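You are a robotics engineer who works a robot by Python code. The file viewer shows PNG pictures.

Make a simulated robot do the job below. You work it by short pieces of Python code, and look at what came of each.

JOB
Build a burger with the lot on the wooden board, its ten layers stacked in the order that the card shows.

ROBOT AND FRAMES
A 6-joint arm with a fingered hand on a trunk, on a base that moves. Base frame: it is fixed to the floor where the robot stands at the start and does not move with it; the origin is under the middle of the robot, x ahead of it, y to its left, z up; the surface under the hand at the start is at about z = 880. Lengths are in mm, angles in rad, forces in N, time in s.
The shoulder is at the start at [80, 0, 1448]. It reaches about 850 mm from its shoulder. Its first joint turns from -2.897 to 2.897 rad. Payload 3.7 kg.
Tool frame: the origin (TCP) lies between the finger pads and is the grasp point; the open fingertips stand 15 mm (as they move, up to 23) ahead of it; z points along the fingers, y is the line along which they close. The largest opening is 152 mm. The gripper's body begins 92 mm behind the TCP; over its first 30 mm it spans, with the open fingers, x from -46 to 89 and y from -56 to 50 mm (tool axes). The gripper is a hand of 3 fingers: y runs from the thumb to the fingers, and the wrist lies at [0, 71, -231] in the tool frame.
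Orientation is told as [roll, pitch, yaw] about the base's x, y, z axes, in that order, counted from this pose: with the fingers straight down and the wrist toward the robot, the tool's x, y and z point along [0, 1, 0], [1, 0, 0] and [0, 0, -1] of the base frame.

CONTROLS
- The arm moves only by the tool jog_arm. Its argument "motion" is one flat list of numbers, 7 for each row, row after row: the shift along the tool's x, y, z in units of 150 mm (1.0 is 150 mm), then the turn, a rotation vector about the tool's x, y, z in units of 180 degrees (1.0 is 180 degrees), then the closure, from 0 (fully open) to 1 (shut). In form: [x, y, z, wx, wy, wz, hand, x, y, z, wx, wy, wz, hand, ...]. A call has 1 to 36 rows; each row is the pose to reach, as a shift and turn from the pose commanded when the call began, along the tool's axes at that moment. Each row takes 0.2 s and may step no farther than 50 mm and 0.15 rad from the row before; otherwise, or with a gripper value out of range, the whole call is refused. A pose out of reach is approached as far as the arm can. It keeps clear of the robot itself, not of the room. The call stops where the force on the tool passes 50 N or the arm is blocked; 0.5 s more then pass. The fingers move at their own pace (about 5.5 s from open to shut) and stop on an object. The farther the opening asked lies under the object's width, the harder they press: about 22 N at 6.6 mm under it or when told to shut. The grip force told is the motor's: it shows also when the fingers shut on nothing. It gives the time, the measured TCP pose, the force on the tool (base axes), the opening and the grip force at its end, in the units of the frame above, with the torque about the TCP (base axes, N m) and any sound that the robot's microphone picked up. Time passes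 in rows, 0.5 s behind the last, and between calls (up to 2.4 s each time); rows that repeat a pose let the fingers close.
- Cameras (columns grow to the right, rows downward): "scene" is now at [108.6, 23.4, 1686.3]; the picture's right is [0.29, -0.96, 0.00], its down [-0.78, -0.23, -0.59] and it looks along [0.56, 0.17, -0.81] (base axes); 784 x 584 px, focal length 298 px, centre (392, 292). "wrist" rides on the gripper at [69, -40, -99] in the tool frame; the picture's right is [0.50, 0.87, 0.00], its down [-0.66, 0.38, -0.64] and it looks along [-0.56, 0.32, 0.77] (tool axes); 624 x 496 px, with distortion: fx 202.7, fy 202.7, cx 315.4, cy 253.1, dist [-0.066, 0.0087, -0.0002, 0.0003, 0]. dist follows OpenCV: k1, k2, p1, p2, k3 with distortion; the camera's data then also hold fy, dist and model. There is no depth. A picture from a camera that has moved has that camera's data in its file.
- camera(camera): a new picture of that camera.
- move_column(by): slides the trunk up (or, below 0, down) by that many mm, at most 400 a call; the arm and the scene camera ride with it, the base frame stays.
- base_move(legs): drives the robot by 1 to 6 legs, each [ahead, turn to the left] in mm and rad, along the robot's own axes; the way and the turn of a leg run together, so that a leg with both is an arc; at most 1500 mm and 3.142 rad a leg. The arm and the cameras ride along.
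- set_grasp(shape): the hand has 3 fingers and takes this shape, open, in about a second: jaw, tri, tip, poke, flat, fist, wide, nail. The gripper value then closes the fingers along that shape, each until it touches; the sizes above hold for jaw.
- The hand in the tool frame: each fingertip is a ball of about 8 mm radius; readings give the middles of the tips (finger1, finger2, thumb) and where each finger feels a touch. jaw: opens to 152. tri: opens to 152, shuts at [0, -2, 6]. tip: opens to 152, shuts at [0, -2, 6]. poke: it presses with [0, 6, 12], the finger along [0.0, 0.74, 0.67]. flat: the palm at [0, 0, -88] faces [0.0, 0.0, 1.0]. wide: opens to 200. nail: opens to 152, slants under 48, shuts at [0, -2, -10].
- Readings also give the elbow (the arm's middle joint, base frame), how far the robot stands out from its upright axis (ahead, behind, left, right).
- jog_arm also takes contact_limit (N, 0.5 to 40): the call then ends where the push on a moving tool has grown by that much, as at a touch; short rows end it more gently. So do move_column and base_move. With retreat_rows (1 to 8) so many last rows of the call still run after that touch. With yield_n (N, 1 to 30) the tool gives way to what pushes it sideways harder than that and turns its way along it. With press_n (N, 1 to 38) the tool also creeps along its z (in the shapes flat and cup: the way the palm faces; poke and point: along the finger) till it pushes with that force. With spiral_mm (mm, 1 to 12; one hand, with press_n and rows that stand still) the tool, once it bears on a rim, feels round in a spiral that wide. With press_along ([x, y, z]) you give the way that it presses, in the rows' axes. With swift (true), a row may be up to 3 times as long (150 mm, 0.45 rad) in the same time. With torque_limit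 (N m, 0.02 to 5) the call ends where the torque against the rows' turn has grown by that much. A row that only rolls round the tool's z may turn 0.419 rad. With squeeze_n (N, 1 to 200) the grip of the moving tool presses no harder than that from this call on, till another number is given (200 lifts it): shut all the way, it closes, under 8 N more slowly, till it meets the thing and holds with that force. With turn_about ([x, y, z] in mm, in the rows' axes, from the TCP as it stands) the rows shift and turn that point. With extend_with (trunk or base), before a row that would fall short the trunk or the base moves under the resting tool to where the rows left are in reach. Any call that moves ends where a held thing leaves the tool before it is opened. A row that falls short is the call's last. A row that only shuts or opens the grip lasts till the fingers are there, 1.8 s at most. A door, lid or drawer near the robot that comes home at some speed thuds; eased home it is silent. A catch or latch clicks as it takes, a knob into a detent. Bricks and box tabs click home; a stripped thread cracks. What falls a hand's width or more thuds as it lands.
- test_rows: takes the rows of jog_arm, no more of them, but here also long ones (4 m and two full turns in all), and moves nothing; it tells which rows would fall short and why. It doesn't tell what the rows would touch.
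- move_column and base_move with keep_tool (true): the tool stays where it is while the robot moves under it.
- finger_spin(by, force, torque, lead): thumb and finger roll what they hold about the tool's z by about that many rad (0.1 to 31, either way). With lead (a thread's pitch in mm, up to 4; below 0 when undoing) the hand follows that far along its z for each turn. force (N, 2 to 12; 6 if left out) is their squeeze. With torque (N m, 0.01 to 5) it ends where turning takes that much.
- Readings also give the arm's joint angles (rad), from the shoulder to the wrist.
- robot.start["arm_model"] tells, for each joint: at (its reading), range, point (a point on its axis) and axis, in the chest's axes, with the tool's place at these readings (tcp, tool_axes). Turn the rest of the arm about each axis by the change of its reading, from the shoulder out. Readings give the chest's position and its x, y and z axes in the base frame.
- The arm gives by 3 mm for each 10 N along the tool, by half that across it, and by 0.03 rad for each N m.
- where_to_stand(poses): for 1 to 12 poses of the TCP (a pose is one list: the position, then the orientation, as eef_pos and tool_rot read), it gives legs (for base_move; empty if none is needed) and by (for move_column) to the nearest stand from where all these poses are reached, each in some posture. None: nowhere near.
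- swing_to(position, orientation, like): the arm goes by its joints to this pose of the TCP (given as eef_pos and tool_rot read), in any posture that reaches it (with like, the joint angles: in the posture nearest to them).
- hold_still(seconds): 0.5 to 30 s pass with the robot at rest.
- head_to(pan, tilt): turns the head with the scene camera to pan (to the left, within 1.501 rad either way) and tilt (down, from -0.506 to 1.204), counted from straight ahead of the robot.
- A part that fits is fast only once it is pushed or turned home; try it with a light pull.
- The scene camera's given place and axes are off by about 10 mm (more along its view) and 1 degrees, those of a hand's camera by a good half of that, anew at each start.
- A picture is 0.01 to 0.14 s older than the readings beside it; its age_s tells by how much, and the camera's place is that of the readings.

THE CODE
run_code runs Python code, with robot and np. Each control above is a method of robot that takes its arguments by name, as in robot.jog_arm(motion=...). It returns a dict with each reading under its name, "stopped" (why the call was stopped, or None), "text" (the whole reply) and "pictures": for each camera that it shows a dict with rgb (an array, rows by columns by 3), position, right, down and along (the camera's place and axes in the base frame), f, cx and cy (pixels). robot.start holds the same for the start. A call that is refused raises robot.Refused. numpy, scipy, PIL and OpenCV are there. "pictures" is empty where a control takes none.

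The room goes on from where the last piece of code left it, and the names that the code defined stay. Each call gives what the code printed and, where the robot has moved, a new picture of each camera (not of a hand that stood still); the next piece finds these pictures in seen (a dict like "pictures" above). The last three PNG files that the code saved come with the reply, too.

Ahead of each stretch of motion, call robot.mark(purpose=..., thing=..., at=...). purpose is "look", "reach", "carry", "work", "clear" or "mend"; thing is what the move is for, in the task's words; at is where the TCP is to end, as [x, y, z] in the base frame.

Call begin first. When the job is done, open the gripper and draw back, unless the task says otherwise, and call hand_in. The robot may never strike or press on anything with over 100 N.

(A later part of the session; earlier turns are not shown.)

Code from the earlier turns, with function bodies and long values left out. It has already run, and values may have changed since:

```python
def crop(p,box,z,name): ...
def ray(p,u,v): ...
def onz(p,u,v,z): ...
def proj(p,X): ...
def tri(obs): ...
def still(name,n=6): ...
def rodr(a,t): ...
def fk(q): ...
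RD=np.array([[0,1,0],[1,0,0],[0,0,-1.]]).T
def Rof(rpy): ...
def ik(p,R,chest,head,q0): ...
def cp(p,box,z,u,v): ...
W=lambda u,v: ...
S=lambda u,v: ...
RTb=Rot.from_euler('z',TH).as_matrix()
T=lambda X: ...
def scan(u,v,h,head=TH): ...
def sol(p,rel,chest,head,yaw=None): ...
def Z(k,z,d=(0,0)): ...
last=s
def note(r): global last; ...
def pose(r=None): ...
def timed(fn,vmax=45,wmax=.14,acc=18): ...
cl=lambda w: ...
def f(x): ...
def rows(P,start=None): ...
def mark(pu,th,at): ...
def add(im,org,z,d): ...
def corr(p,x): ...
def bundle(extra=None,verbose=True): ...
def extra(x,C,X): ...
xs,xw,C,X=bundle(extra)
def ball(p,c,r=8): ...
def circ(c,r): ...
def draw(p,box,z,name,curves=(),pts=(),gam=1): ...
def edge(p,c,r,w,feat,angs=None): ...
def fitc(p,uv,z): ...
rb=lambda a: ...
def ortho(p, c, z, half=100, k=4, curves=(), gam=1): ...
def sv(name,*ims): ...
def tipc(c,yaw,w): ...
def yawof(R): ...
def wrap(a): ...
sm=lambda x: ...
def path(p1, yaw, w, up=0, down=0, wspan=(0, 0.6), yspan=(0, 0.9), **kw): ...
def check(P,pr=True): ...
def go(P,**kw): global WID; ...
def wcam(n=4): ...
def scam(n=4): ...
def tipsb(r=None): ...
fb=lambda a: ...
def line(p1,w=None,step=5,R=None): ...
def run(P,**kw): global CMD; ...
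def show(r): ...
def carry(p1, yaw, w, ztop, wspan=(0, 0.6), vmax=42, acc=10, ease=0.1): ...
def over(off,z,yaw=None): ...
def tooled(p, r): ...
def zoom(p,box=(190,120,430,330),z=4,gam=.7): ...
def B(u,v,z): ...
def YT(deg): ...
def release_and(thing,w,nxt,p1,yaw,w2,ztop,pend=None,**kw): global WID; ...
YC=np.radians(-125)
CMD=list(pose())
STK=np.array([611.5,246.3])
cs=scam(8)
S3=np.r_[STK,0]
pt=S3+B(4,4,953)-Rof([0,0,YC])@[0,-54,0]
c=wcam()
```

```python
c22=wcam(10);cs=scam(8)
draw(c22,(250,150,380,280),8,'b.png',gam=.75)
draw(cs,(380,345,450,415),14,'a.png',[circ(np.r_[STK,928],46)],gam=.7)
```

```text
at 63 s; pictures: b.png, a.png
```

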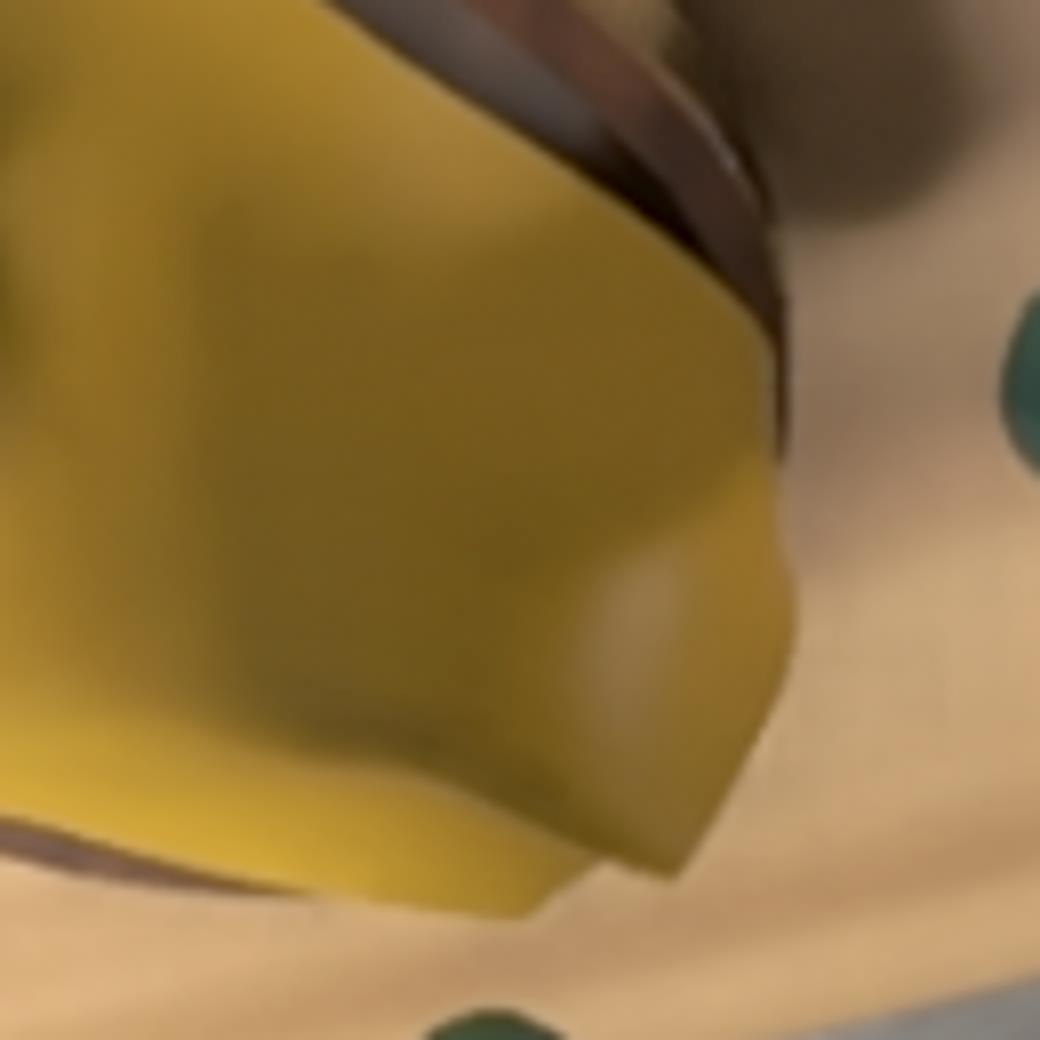

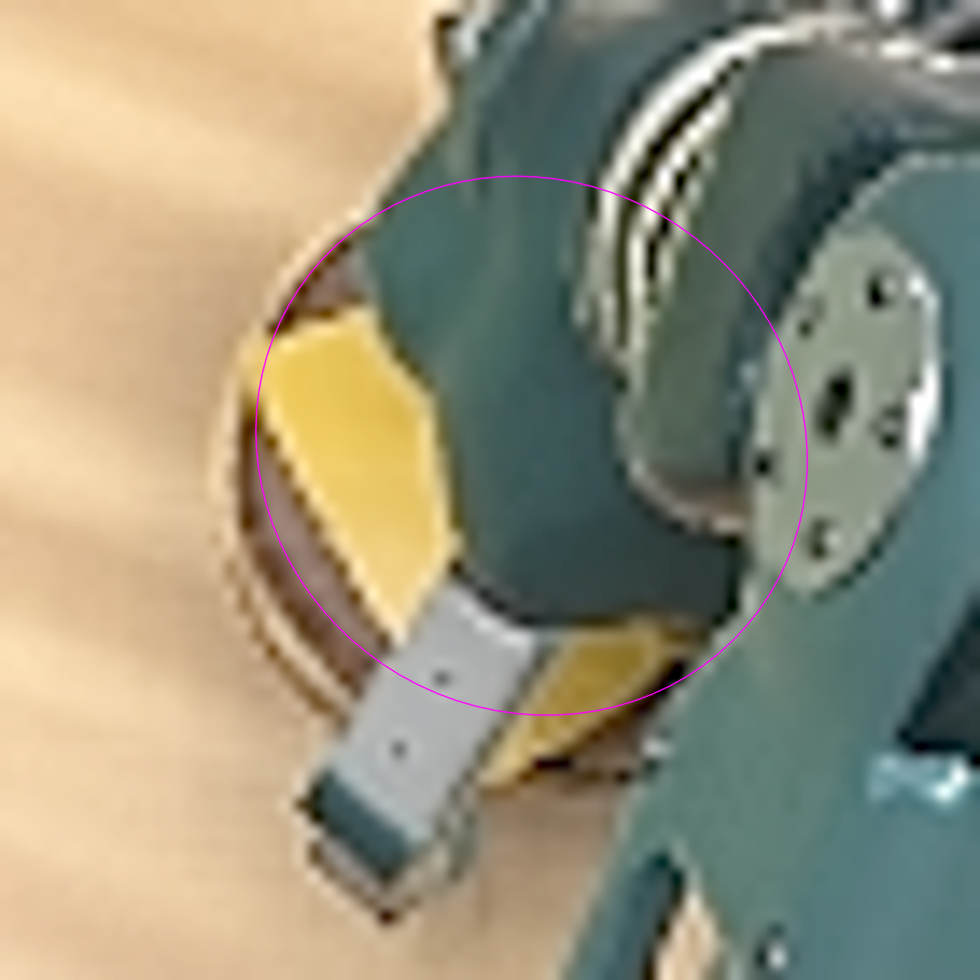

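```python
pt=S3+B(5,3,949.5)-Rof([0,0,YC])@[0,-54,0]
mark('mend','cheese',pt+B(3,26,-3))
r=go(path(pt,YC,88,up=12,down=8,yspan=(.15,.9),acc=7))
r=go(line(CMD[0]-[0,0,8],step=2),contact_limit=1.2)
r=go([(CMD[0],CMD[1],cl(88))]+line(CMD[0]+B(3,26,0),step=3.8),press_n=1.4)
c=wcam();sv('a.png',ortho(c,S3,931,80,5,gam=.7,curves=[circ(t,8) for t in tipsb()]))
```

```text
every row is in reach 0.0
{'stopped': None, 't': 64.5, 'eef_pos': [583.5, 208.0, 948.7], 'tool_rot': [-0.004, -0.001, -2.18], 'ft_force': [0.1, 0.9, 1.3], 'torque': [-0.04, 0.01, 0.01], 'width': 87.7, 'grip_force': 0.0, 'fingertips': [[44.9, 25.8, 5.3], [-44.7, 26.1, 5.7], [-0.2, -52.3, 6.7]], 'joint angles': [0.192, -0.157, 0.0, 2.428, 0.496, -1.73, 2.543], 'chest position': [267.4, 94.6, 1380.3]}
every row is in reach 0.0
{'stopped': "stopped in row 4: the force on the tool changed by as much as was asked; the commanded pose now lies on the row's line, as far along as the tool got", 't': 65.7, 'eef_pos': [584.7, 207.9, 946.9], 'tool_rot': [-0.003, 0.001, -2.18], 'ft_force': [0.7, -1.0, 1.2], 'torque': [0.04, -0.04, -0.03], 'width': 87.5, 'grip_force': 0.0, 'fingertips': [[44.9, 25.8, 5.3], [-44.7, 26.1, 5.7], [-0.2, -52.3, 6.7]], 'joint angles': [0.194, -0.166, 0.0, 2.421, 0.496, -1.716, 2.534], 'chest position': [267.3, 94.5, 1380.3]}
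every row is in reach 0.0
{'stopped': None, 't': 67.7, 'eef_pos': [579.3, 233.3, 947.5], 'tool_rot': [-0.003, -0.001, -2.18], 'ft_force': [-0.8, -1.0, 2.0], 'torque': [0.03, -0.05, -0.01], 'width': 88.0, 'grip_force': 0.1, 'fingertips': [[44.9, 25.8, 5.3], [-44.7, 26.1, 5.7], [-0.2, -52.3, 6.7]], 'joint angles': [0.066, -0.161, 0.0, 2.419, 0.426, -1.674, 2.625], 'chest position': [267.1, 94.4, 1380.3]}
at 68 s; pictures: scene, wrist, a.png
```

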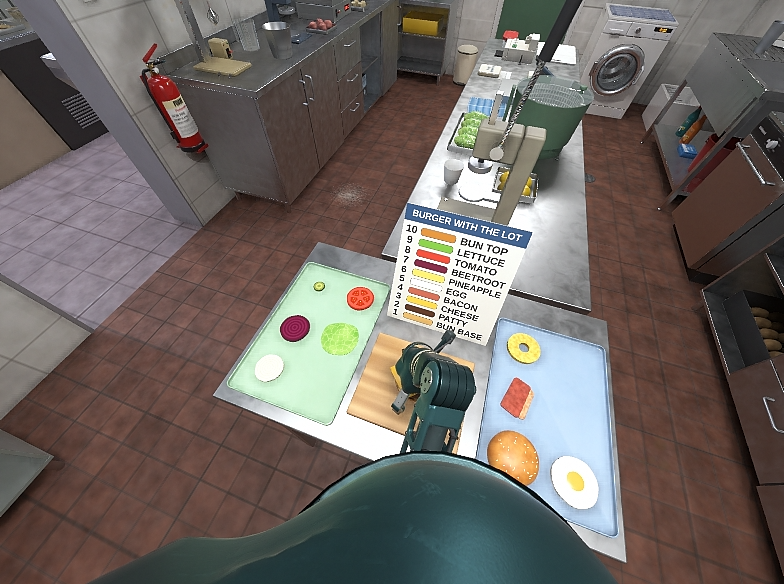

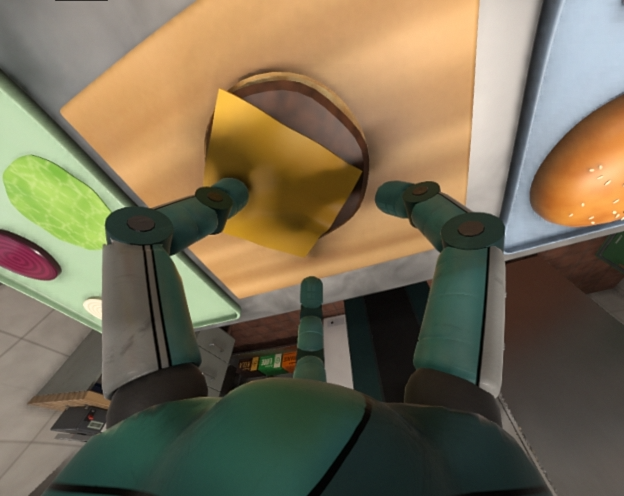

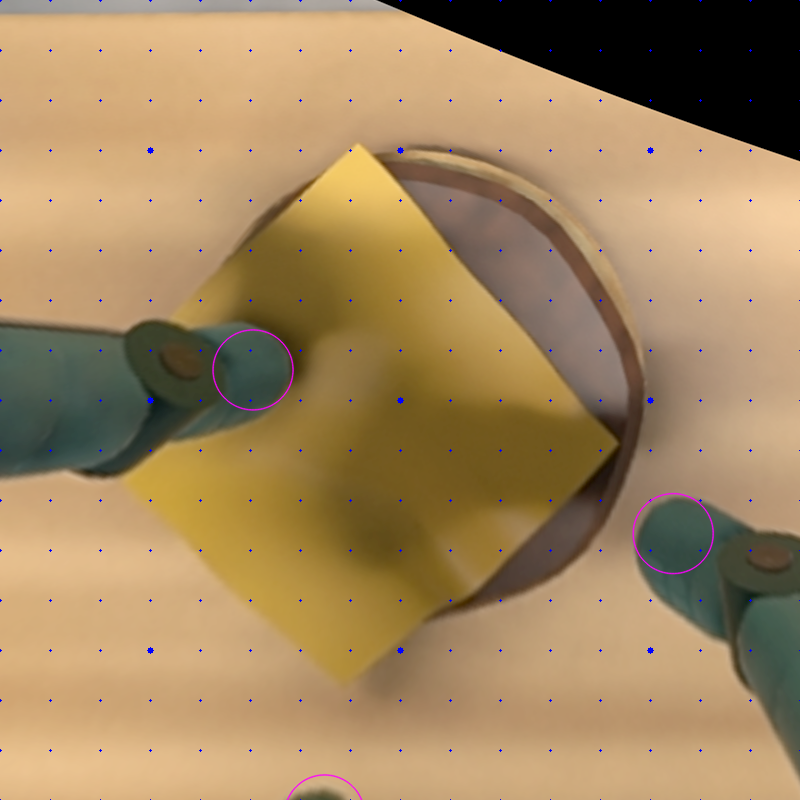

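```python
mark('mend','cheese',CMD[0]+B(2.5,-11,0))
r=go(line(CMD[0]+B(2.5,-11,0),step=3),press_n=1.3)
c=wcam();sv('a.png',ortho(c,S3,931,80,5,gam=.7,curves=[circ(t,8) for t in tipsb()]))
```

```text
every row is in reach 0.0
{'stopped': None, 't': 69.0, 'eef_pos': [585.0, 225.7, 946.3], 'tool_rot': [-0.002, 0.002, -2.178], 'ft_force': [-1.5, 2.0, 1.4], 'torque': [0.12, -0.05, 0.01], 'width': 87.9, 'grip_force': 0.1, 'fingertips': [[44.9, 25.8, 5.3], [-44.7, 26.1, 5.7], [-0.5, -53.1, 5.5]], 'joint angles': [0.119, -0.155, 0.0, 2.409, 0.457, -1.688, 2.587], 'chest position': [267.1, 94.7, 1380.4]}
at 69 s; pictures: scene, wrist, a.png
```

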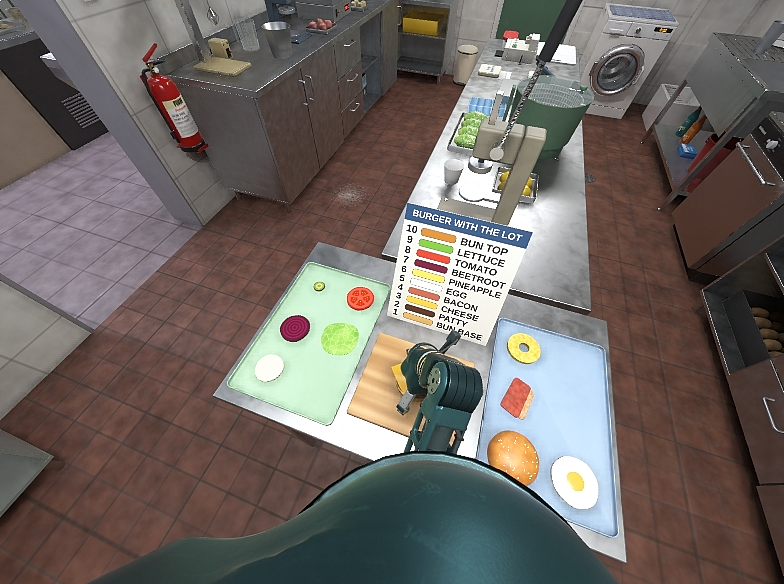

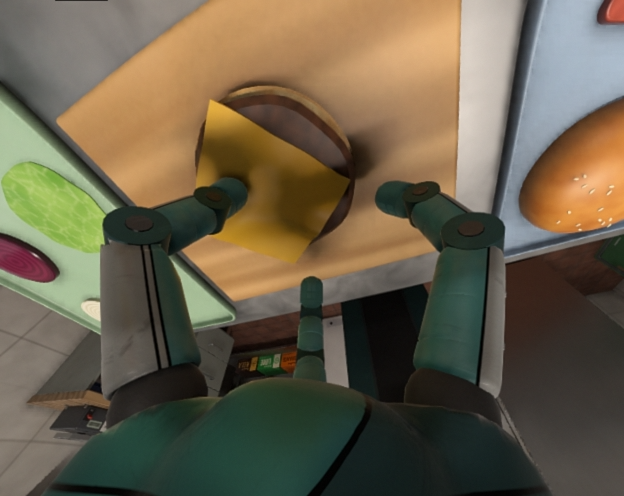

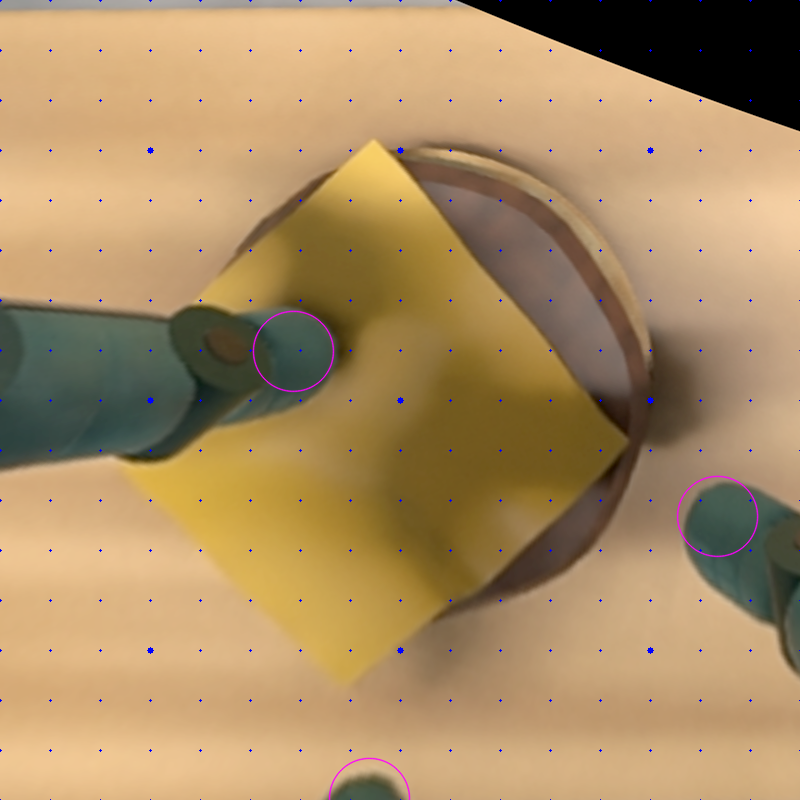

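```python
yb=YT(-196.5);pb=B(703.5,-173,911)-Rof([0,0,yb])@[0,8,0]
mark('reach','bacon',np.r_[pb[:2],900])
r=go(carry(pb,yb,84,968,wspan=(.4,.5),ease=.14))
c=wcam();cs=scam()
sv('a.png',ortho(c,pb,888,80,5,curves=[circ(t,8) for t in tipsb()]),ortho(cs,S3,928,80,5,curves=[circ(S3,52)]))
```

```text
every row is in reach 0.0
{'stopped': None, 't': 72.0, 'eef_pos': [731.9, 31.4, 909.9], 'tool_rot': [0.0, -0.002, -3.14], 'ft_force': [-0.4, 1.0, 0.4], 'torque': [-0.01, -0.01, 0.02], 'width': 83.7, 'grip_force': 0.0, 'fingertips': [[44.2, 24.8, 5.7], [-43.9, 25.2, 6.2], [0.2, -49.6, 5.7]], 'joint angles': [0.609, 0.147, 0.0, 1.918, 0.176, -1.391, 2.897], 'chest position': [267.4, 94.3, 1380.3]}
at 72 s; pictures: scene, wrist, a.png
```

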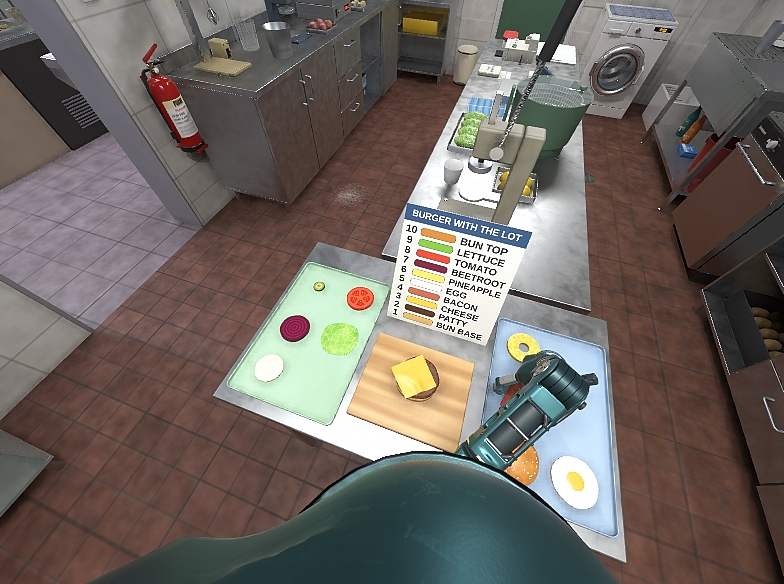

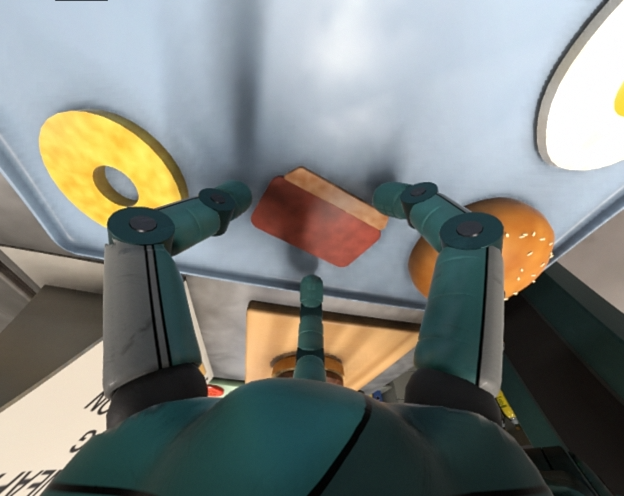

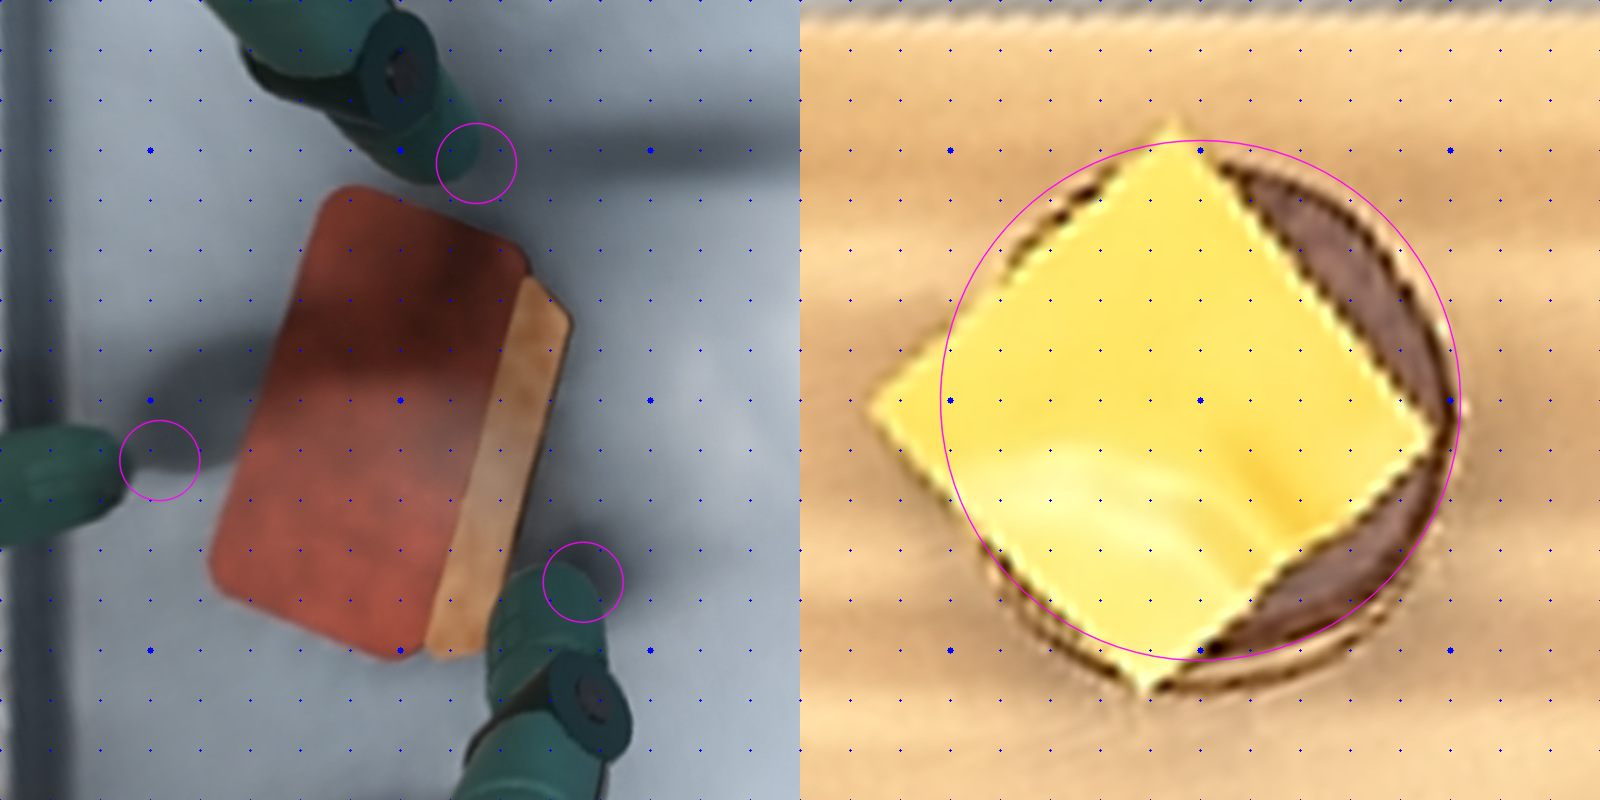

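```python
r=go(line(np.r_[CMD[0][:2]+[1,0],895],step=4),contact_limit=2.5)
r=go([(CMD[0],CMD[1],cl(56)),(CMD[0],CMD[1],cl(56))],squeeze_n=4,press_n=2.5)
wr23=still('wrist');sv('b.png',zoom(wr23,(220,130,410,310),6,.7))
```

```text
every row is in reach 0.0
{'stopped': "stopped in row 5: the force on the tool changed by as much as was asked; the commanded pose now lies on the row's line, as far along as the tool got", 't': 73.5, 'eef_pos': [733.4, 31.2, 900.5], 'tool_rot': [0.002, -0.001, -3.14], 'ft_force': [-0.4, 0.0, 0.4], 'torque': [0.0, -0.01, -0.01], 'width': 84.0, 'grip_force': 0.1, 'fingertips': [[44.2, 24.8, 5.7], [-43.9, 25.2, 6.2], [0.2, -49.6, 5.7]], 'touch': [[45.5, 24.9, 15.2], None, None], 'joint angles': [0.611, 0.14, 0.0, 1.885, 0.178, -1.349, 2.889], 'chest position': [267.4, 94.4, 1380.3]}
every row is in reach 0.0
{'stopped': None, 't': 75.2, 'eef_pos': [733.3, 29.7, 901.9], 'tool_rot': [0.002, 0.001, -3.141], 'ft_force': [-0.5, 0.1, 2.4], 'mean force': [0.05, -0.24, 3.55], 'torque': [-0.02, -0.04, 0.01], 'width': 56.8, 'grip_force': 3.8, 'fingertips': [[30.9, 19.4, 6.0], [-31.6, 18.5, 5.4], [0.3, -33.3, 4.7]], 'touch': [[28.4, 20.4, 12.3], [-29.8, 21.2, 13.8], [-0.3, -32.8, 11.9]], 'joint angles': [0.611, 0.141, 0.0, 1.887, 0.18, -1.351, 2.887], 'chest position': [266.8, 94.5, 1380.3]}
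at 75 s; pictures: scene, wrist, b.png
```

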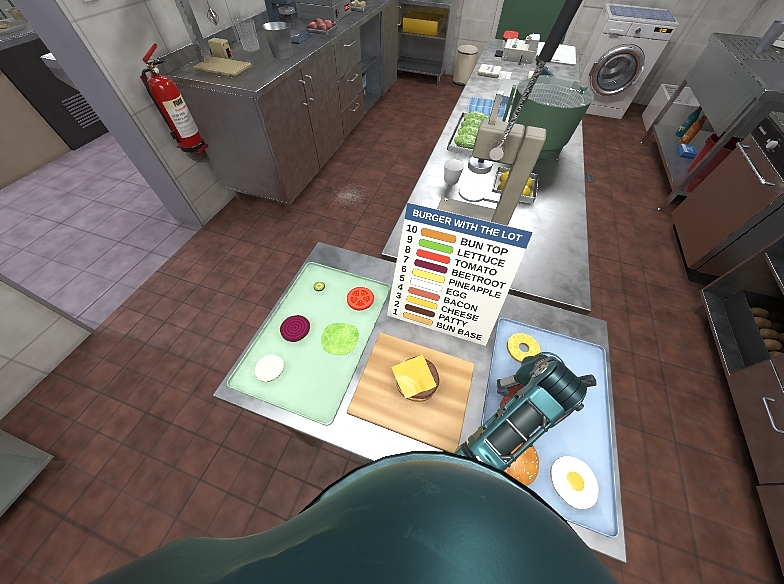

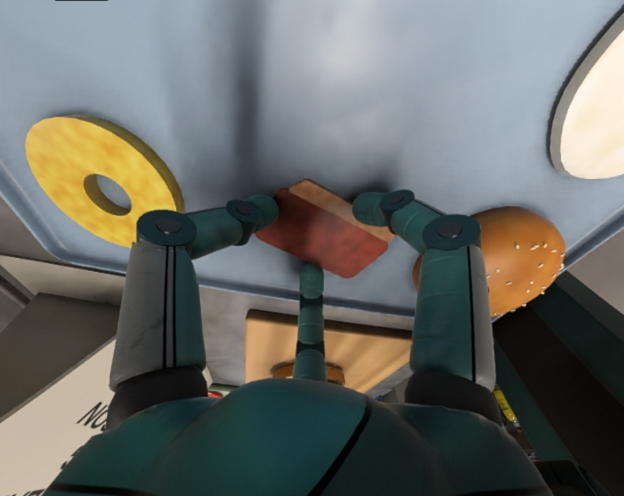

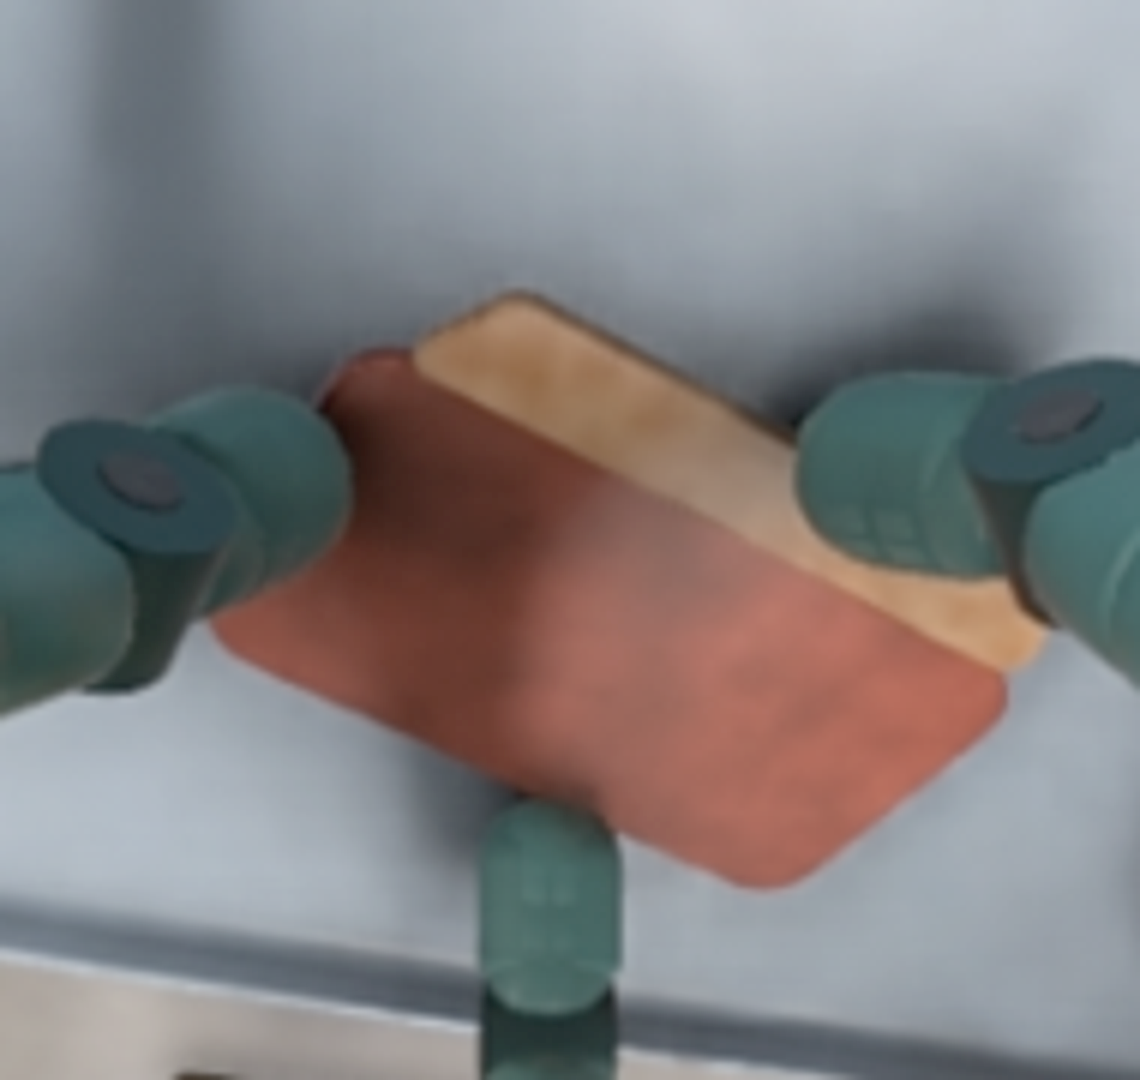

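```python
rr=robot.camera(camera='wrist');print(rr['text'])
def tipcurves(r=None):
    r=r or last;M=RTb@RD
    L=[circ(M@np.array(t),8) for t in r['fingertips']]
    L+=[circ(M@np.array(t),.8) for t in (r.get('touch') or []) if t is not None];return L
sv('a.png',ortho(tooled(wr23,last),[0,0,0],-12,70,7,gam=.7,curves=tipcurves()))
print(robot.test_rows(motion=[0,0,0,0,0,0,cl(56)])['text'])
```

```text
taken
every row is in reach
fingertips at the last pose, as now bent (base frame): [[714.0, -2.0, 894.0], [715.0, 62.0, 894.0], [766.0, 30.0, 895.0]]
at 75 s; pictures: scene, wrist, a.png
```

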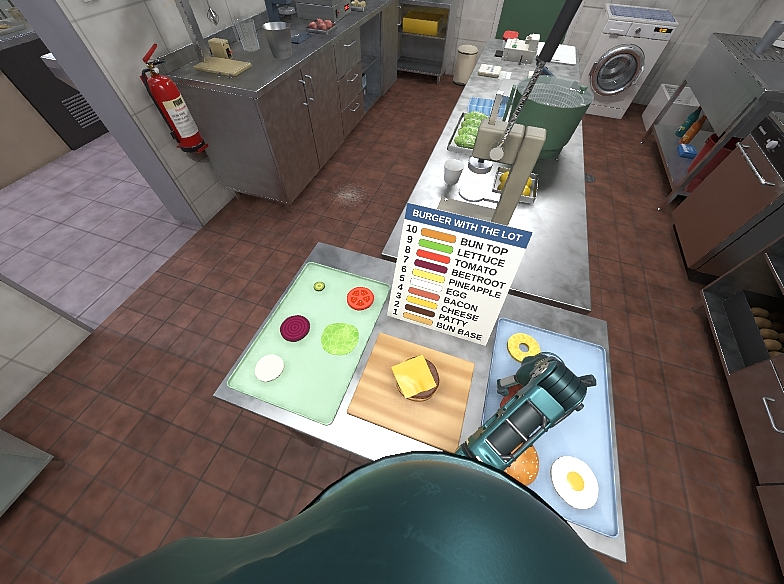

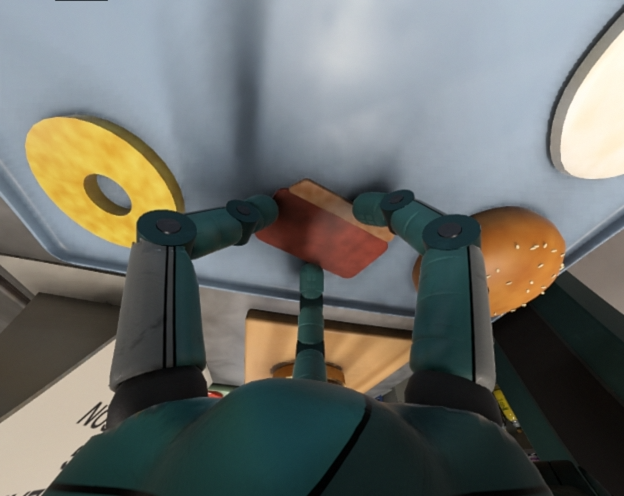

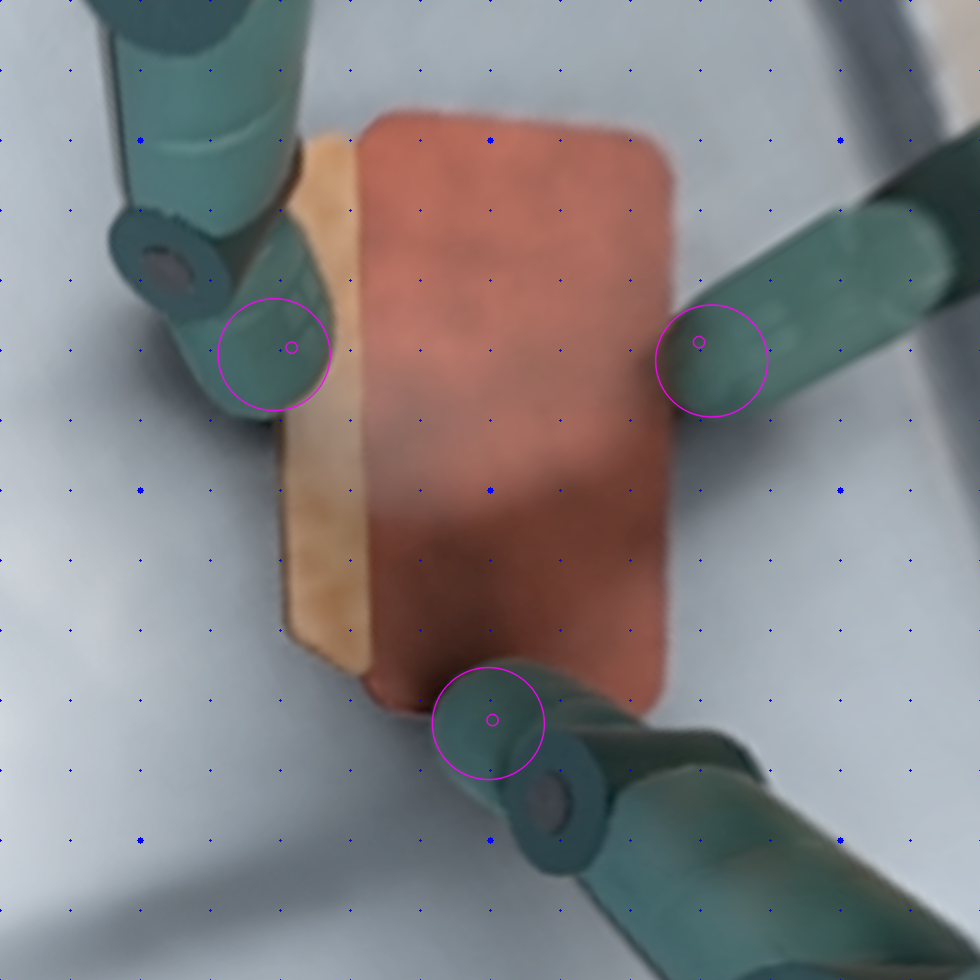

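```python
mark('carry','bacon',over((0,11),948))
p0=CMD[0].copy();p0[2]=900
r=go([(p0+[0,0,d],CMD[1],cl(48)) for d in(1.5,4,9,15)])
wr24=still('wrist');sv('b.png',zoom(wr24,(220,130,410,310),6,.7))
```

```text
every row is in reach 0.0
{'stopped': 'stopped in row 4: the held thing left the tool; the commanded pose is now the measured one', 't': 76.4, 'eef_pos': [732.0, 30.1, 912.2], 'tool_rot': [0.002, 0.001, -3.141], 'ft_force': [-0.5, 0.0, 0.6], 'torque': [0.0, 0.02, -0.02], 'width': 54.9, 'grip_force': 4.1, 'fingertips': [[30.8, 18.2, 5.9], [-31.6, 18.5, 5.4], [0.5, -32.7, 4.8]], 'touch': [[28.5, 22.2, 14.7], [-28.9, 21.7, 15.3], None], 'joint angles': [0.611, 0.15, 0.0, 1.922, 0.178, -1.395, 2.897], 'chest position': [267.1, 94.4, 1380.3]}
at 80 s; pictures: scene, wrist, b.png
```

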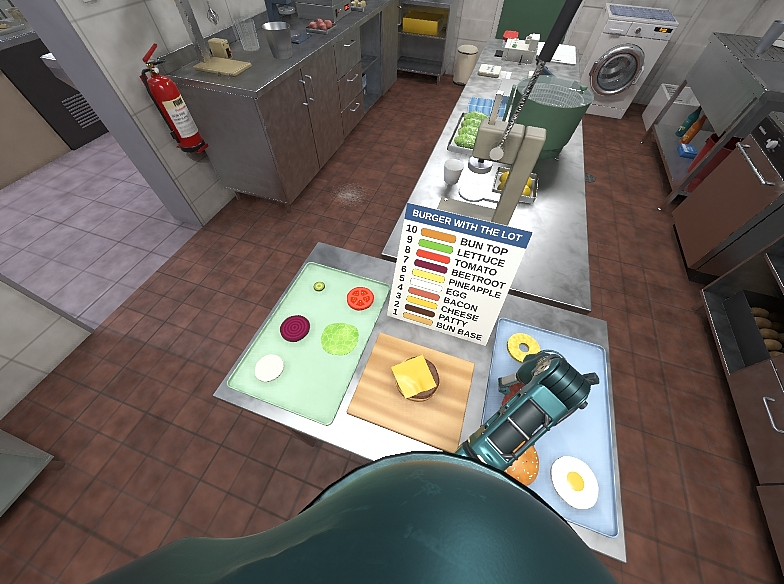

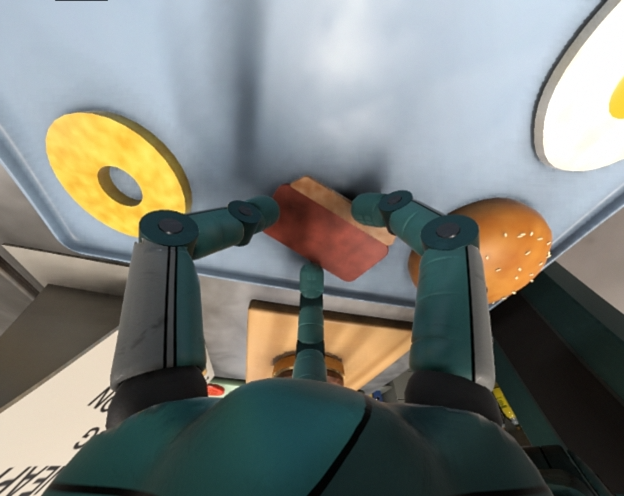

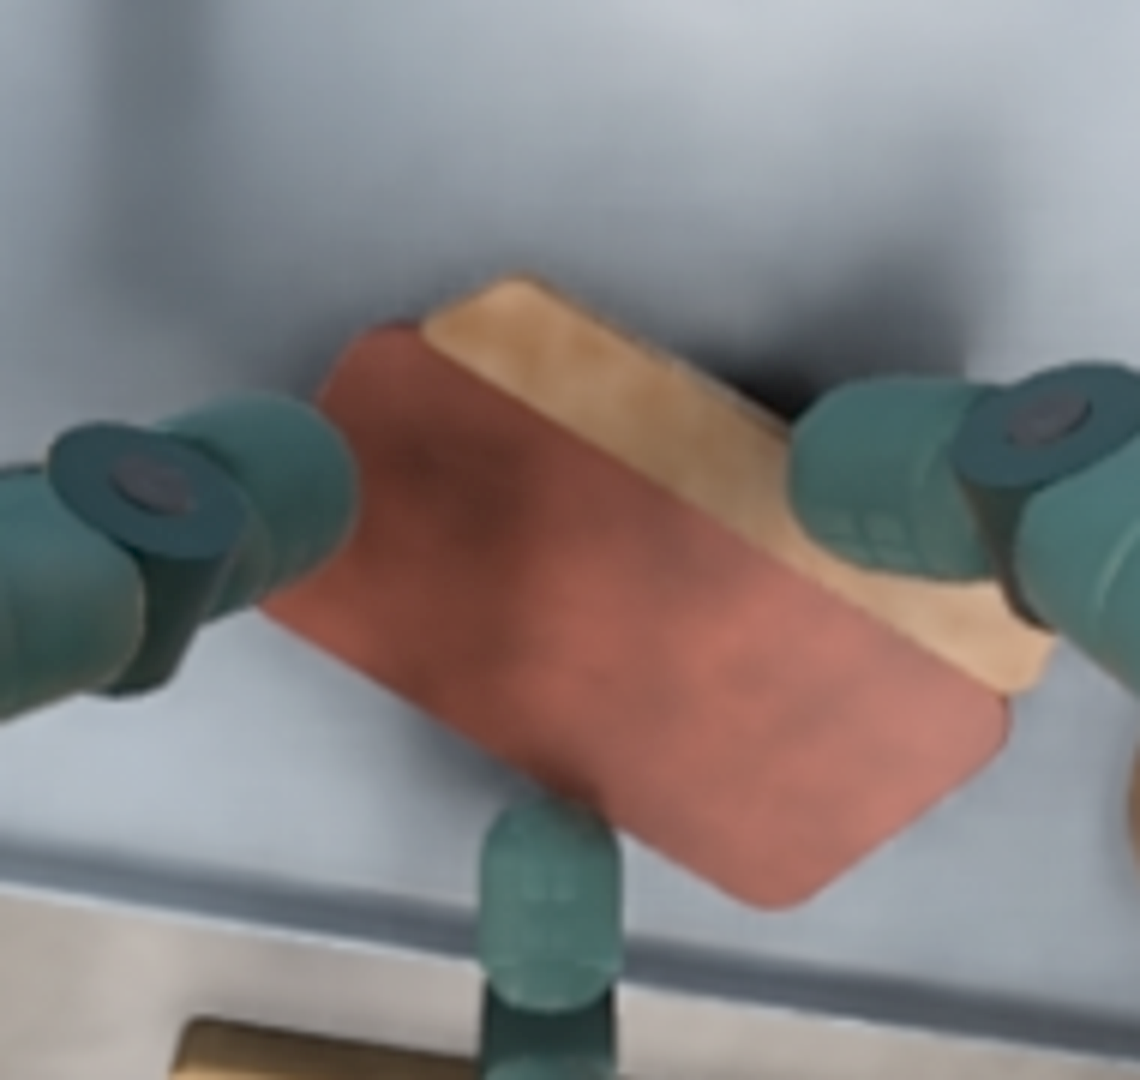

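```python
CMD=[pose()[0],Rof([0,0,yb])]
p0=CMD[0].copy()
mark('mend','bacon',p0+[0,0,10])
r=go([(p0-[0,0,6],CMD[1],cl(48)),(p0-[0,0,6],CMD[1],cl(72)),(p0+[0,0,2],CMD[1],cl(80)),(p0+[0,0,10],CMD[1],cl(80))])
r=note(robot.set_grasp(shape='nail'));print(r['text']);WID=152
c=wcam()
sv('a.png',ortho(c,pb,888,100,5,curves=[circ(t,8) for t in tipsb()]))
```

```text
every row is in reach 0.0
{'stopped': None, 't': 83.1, 'eef_pos': [732.3, 30.5, 922.6], 'tool_rot': [0.002, 0.001, -3.141], 'ft_force': [-0.8, 0.5, 0.7], 'torque': [0.02, 0.03, 0.0], 'width': 79.2, 'grip_force': 0.1, 'fingertips': [[40.4, 24.4, 6.2], [-40.8, 23.8, 5.8], [-0.3, -48.1, 6.3]], 'joint angles': [0.611, 0.159, 0.0, 1.95, 0.176, -1.429, 2.902], 'chest position': [267.4, 94.3, 1380.3]}
{'stopped': None, 't': 84.0, 'eef_pos': [732.0, 30.7, 922.4], 'tool_rot': [0.002, -0.001, -3.141], 'ft_force': [-0.9, 0.3, 0.5], 'torque': [-0.02, -0.03, 0.01], 'width': 142.7, 'grip_force': 0.1, 'fingertips': [[72.1, 41.5, 5.9], [-71.8, 42.2, 5.8], [-0.5, -82.8, 6.3]], 'joint angles': [0.611, 0.159, 0.0, 1.948, 0.176, -1.431, 2.902], 'chest position': [267.2, 94.4, 1380.3]}
t: 84.0
eef_pos: [732.0, 30.7, 922.4]
tool_rot: [0.002, -0.001, -3.141]
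ft_force: [-0.9, 0.3, 0.5]
torque: [-0.02, -0.03, 0.01]
width: 142.7
grip_force: 0.1
shape: nail
fingertips: [[72.1, 41.5, 5.9], [-71.8, 42.2, 5.8], [-0.5, -82.8, 6.3]]
joint angles: [0.611, 0.159, 0.0, 1.948, 0.176, -1.431, 2.902]
elbow: [429.2, 96.4, 1047.4]
trunk travel left (down, up): [-741.0, 99.0]
robot x, y, heading: [267.7, 90.9, 0.335]
stands out: [509.0, 268.0, 304.0, 321.0]
chest position: [267.2, 94.4, 1380.3]
chest axes: [[0.9437, 0.3308, 0.0], [-0.3308, 0.9437, 0.0], [0.0, 0.0, 1.0]]
head pan, tilt: [0.29, 0.944]
at 84 s; pictures: scene, wrist, a.png
```

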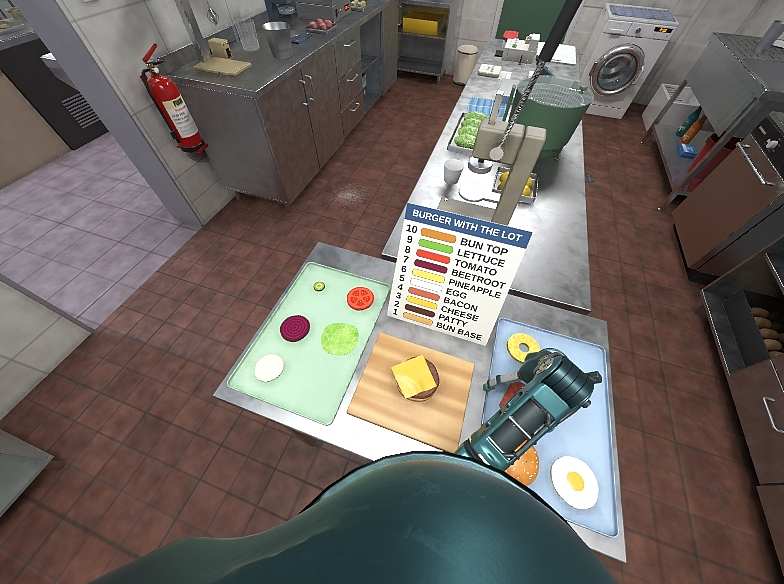

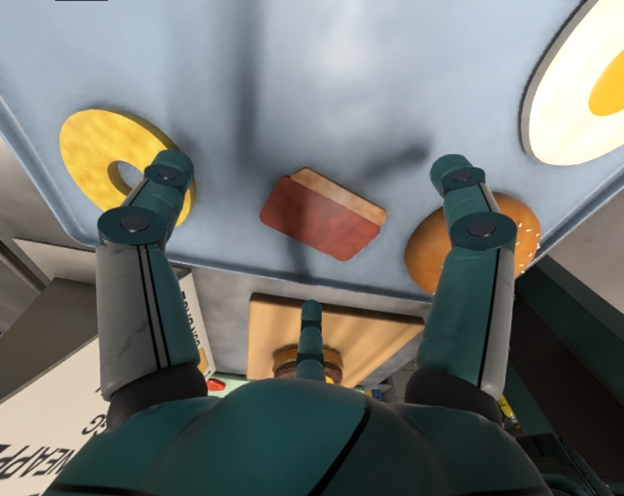

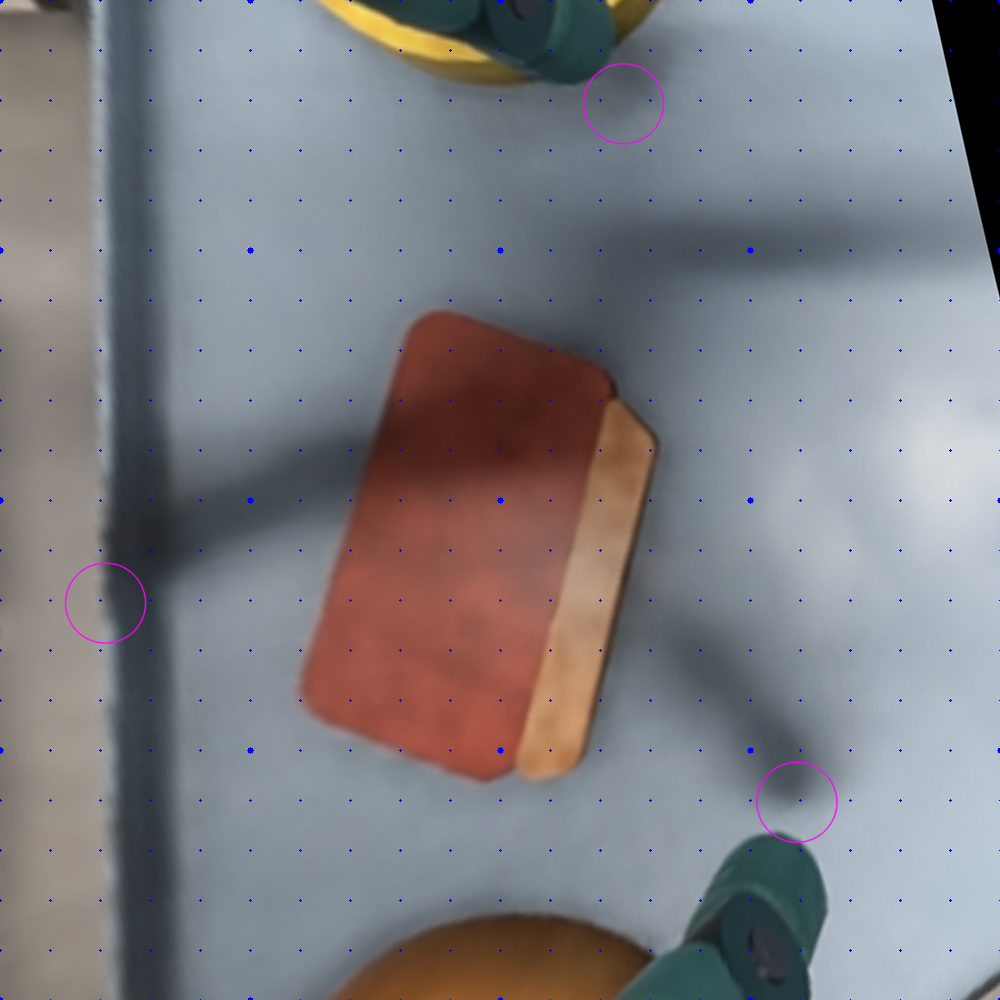

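```python
p0=CMD[0].copy()
r=go([(p0-[0,0,2],CMD[1],cl(72)),(p0-[0,0,4],CMD[1],cl(72)),(p0-[0,0,6],CMD[1],cl(72)),(p0-[0,0,8],CMD[1],cl(72)),(p0-[0,0,10],CMD[1],cl(72)),(p0-[0,0,12],CMD[1],cl(72)),(p0-[0,0,14],CMD[1],cl(72))])
wr25=still('wrist');c=corr(wr25,xw)
sv('a.png',ortho(c,pb,888,70,6,curves=[circ(t,8) for t in tipsb()]));sv('b.png',zoom(wr25,(120,130,510,380),3,.7))
```

```text
every row is in reach 0.0
{'stopped': None, 't': 86.0, 'eef_pos': [733.0, 29.8, 909.4], 'tool_rot': [0.002, -0.001, -3.141], 'ft_force': [-0.2, -0.6, -0.4], 'torque': [0.03, 0.01, 0.0], 'width': 75.1, 'grip_force': 0.1, 'fingertips': [[37.9, 21.1, 6.0], [-36.6, 21.1, 6.4], [-0.2, -48.2, 5.8]], 'joint angles': [0.611, 0.147, 0.0, 1.913, 0.178, -1.384, 2.894], 'chest position': [267.3, 94.4, 1380.3]}
at 86 s; pictures: scene, wrist, a.png, b.png
```

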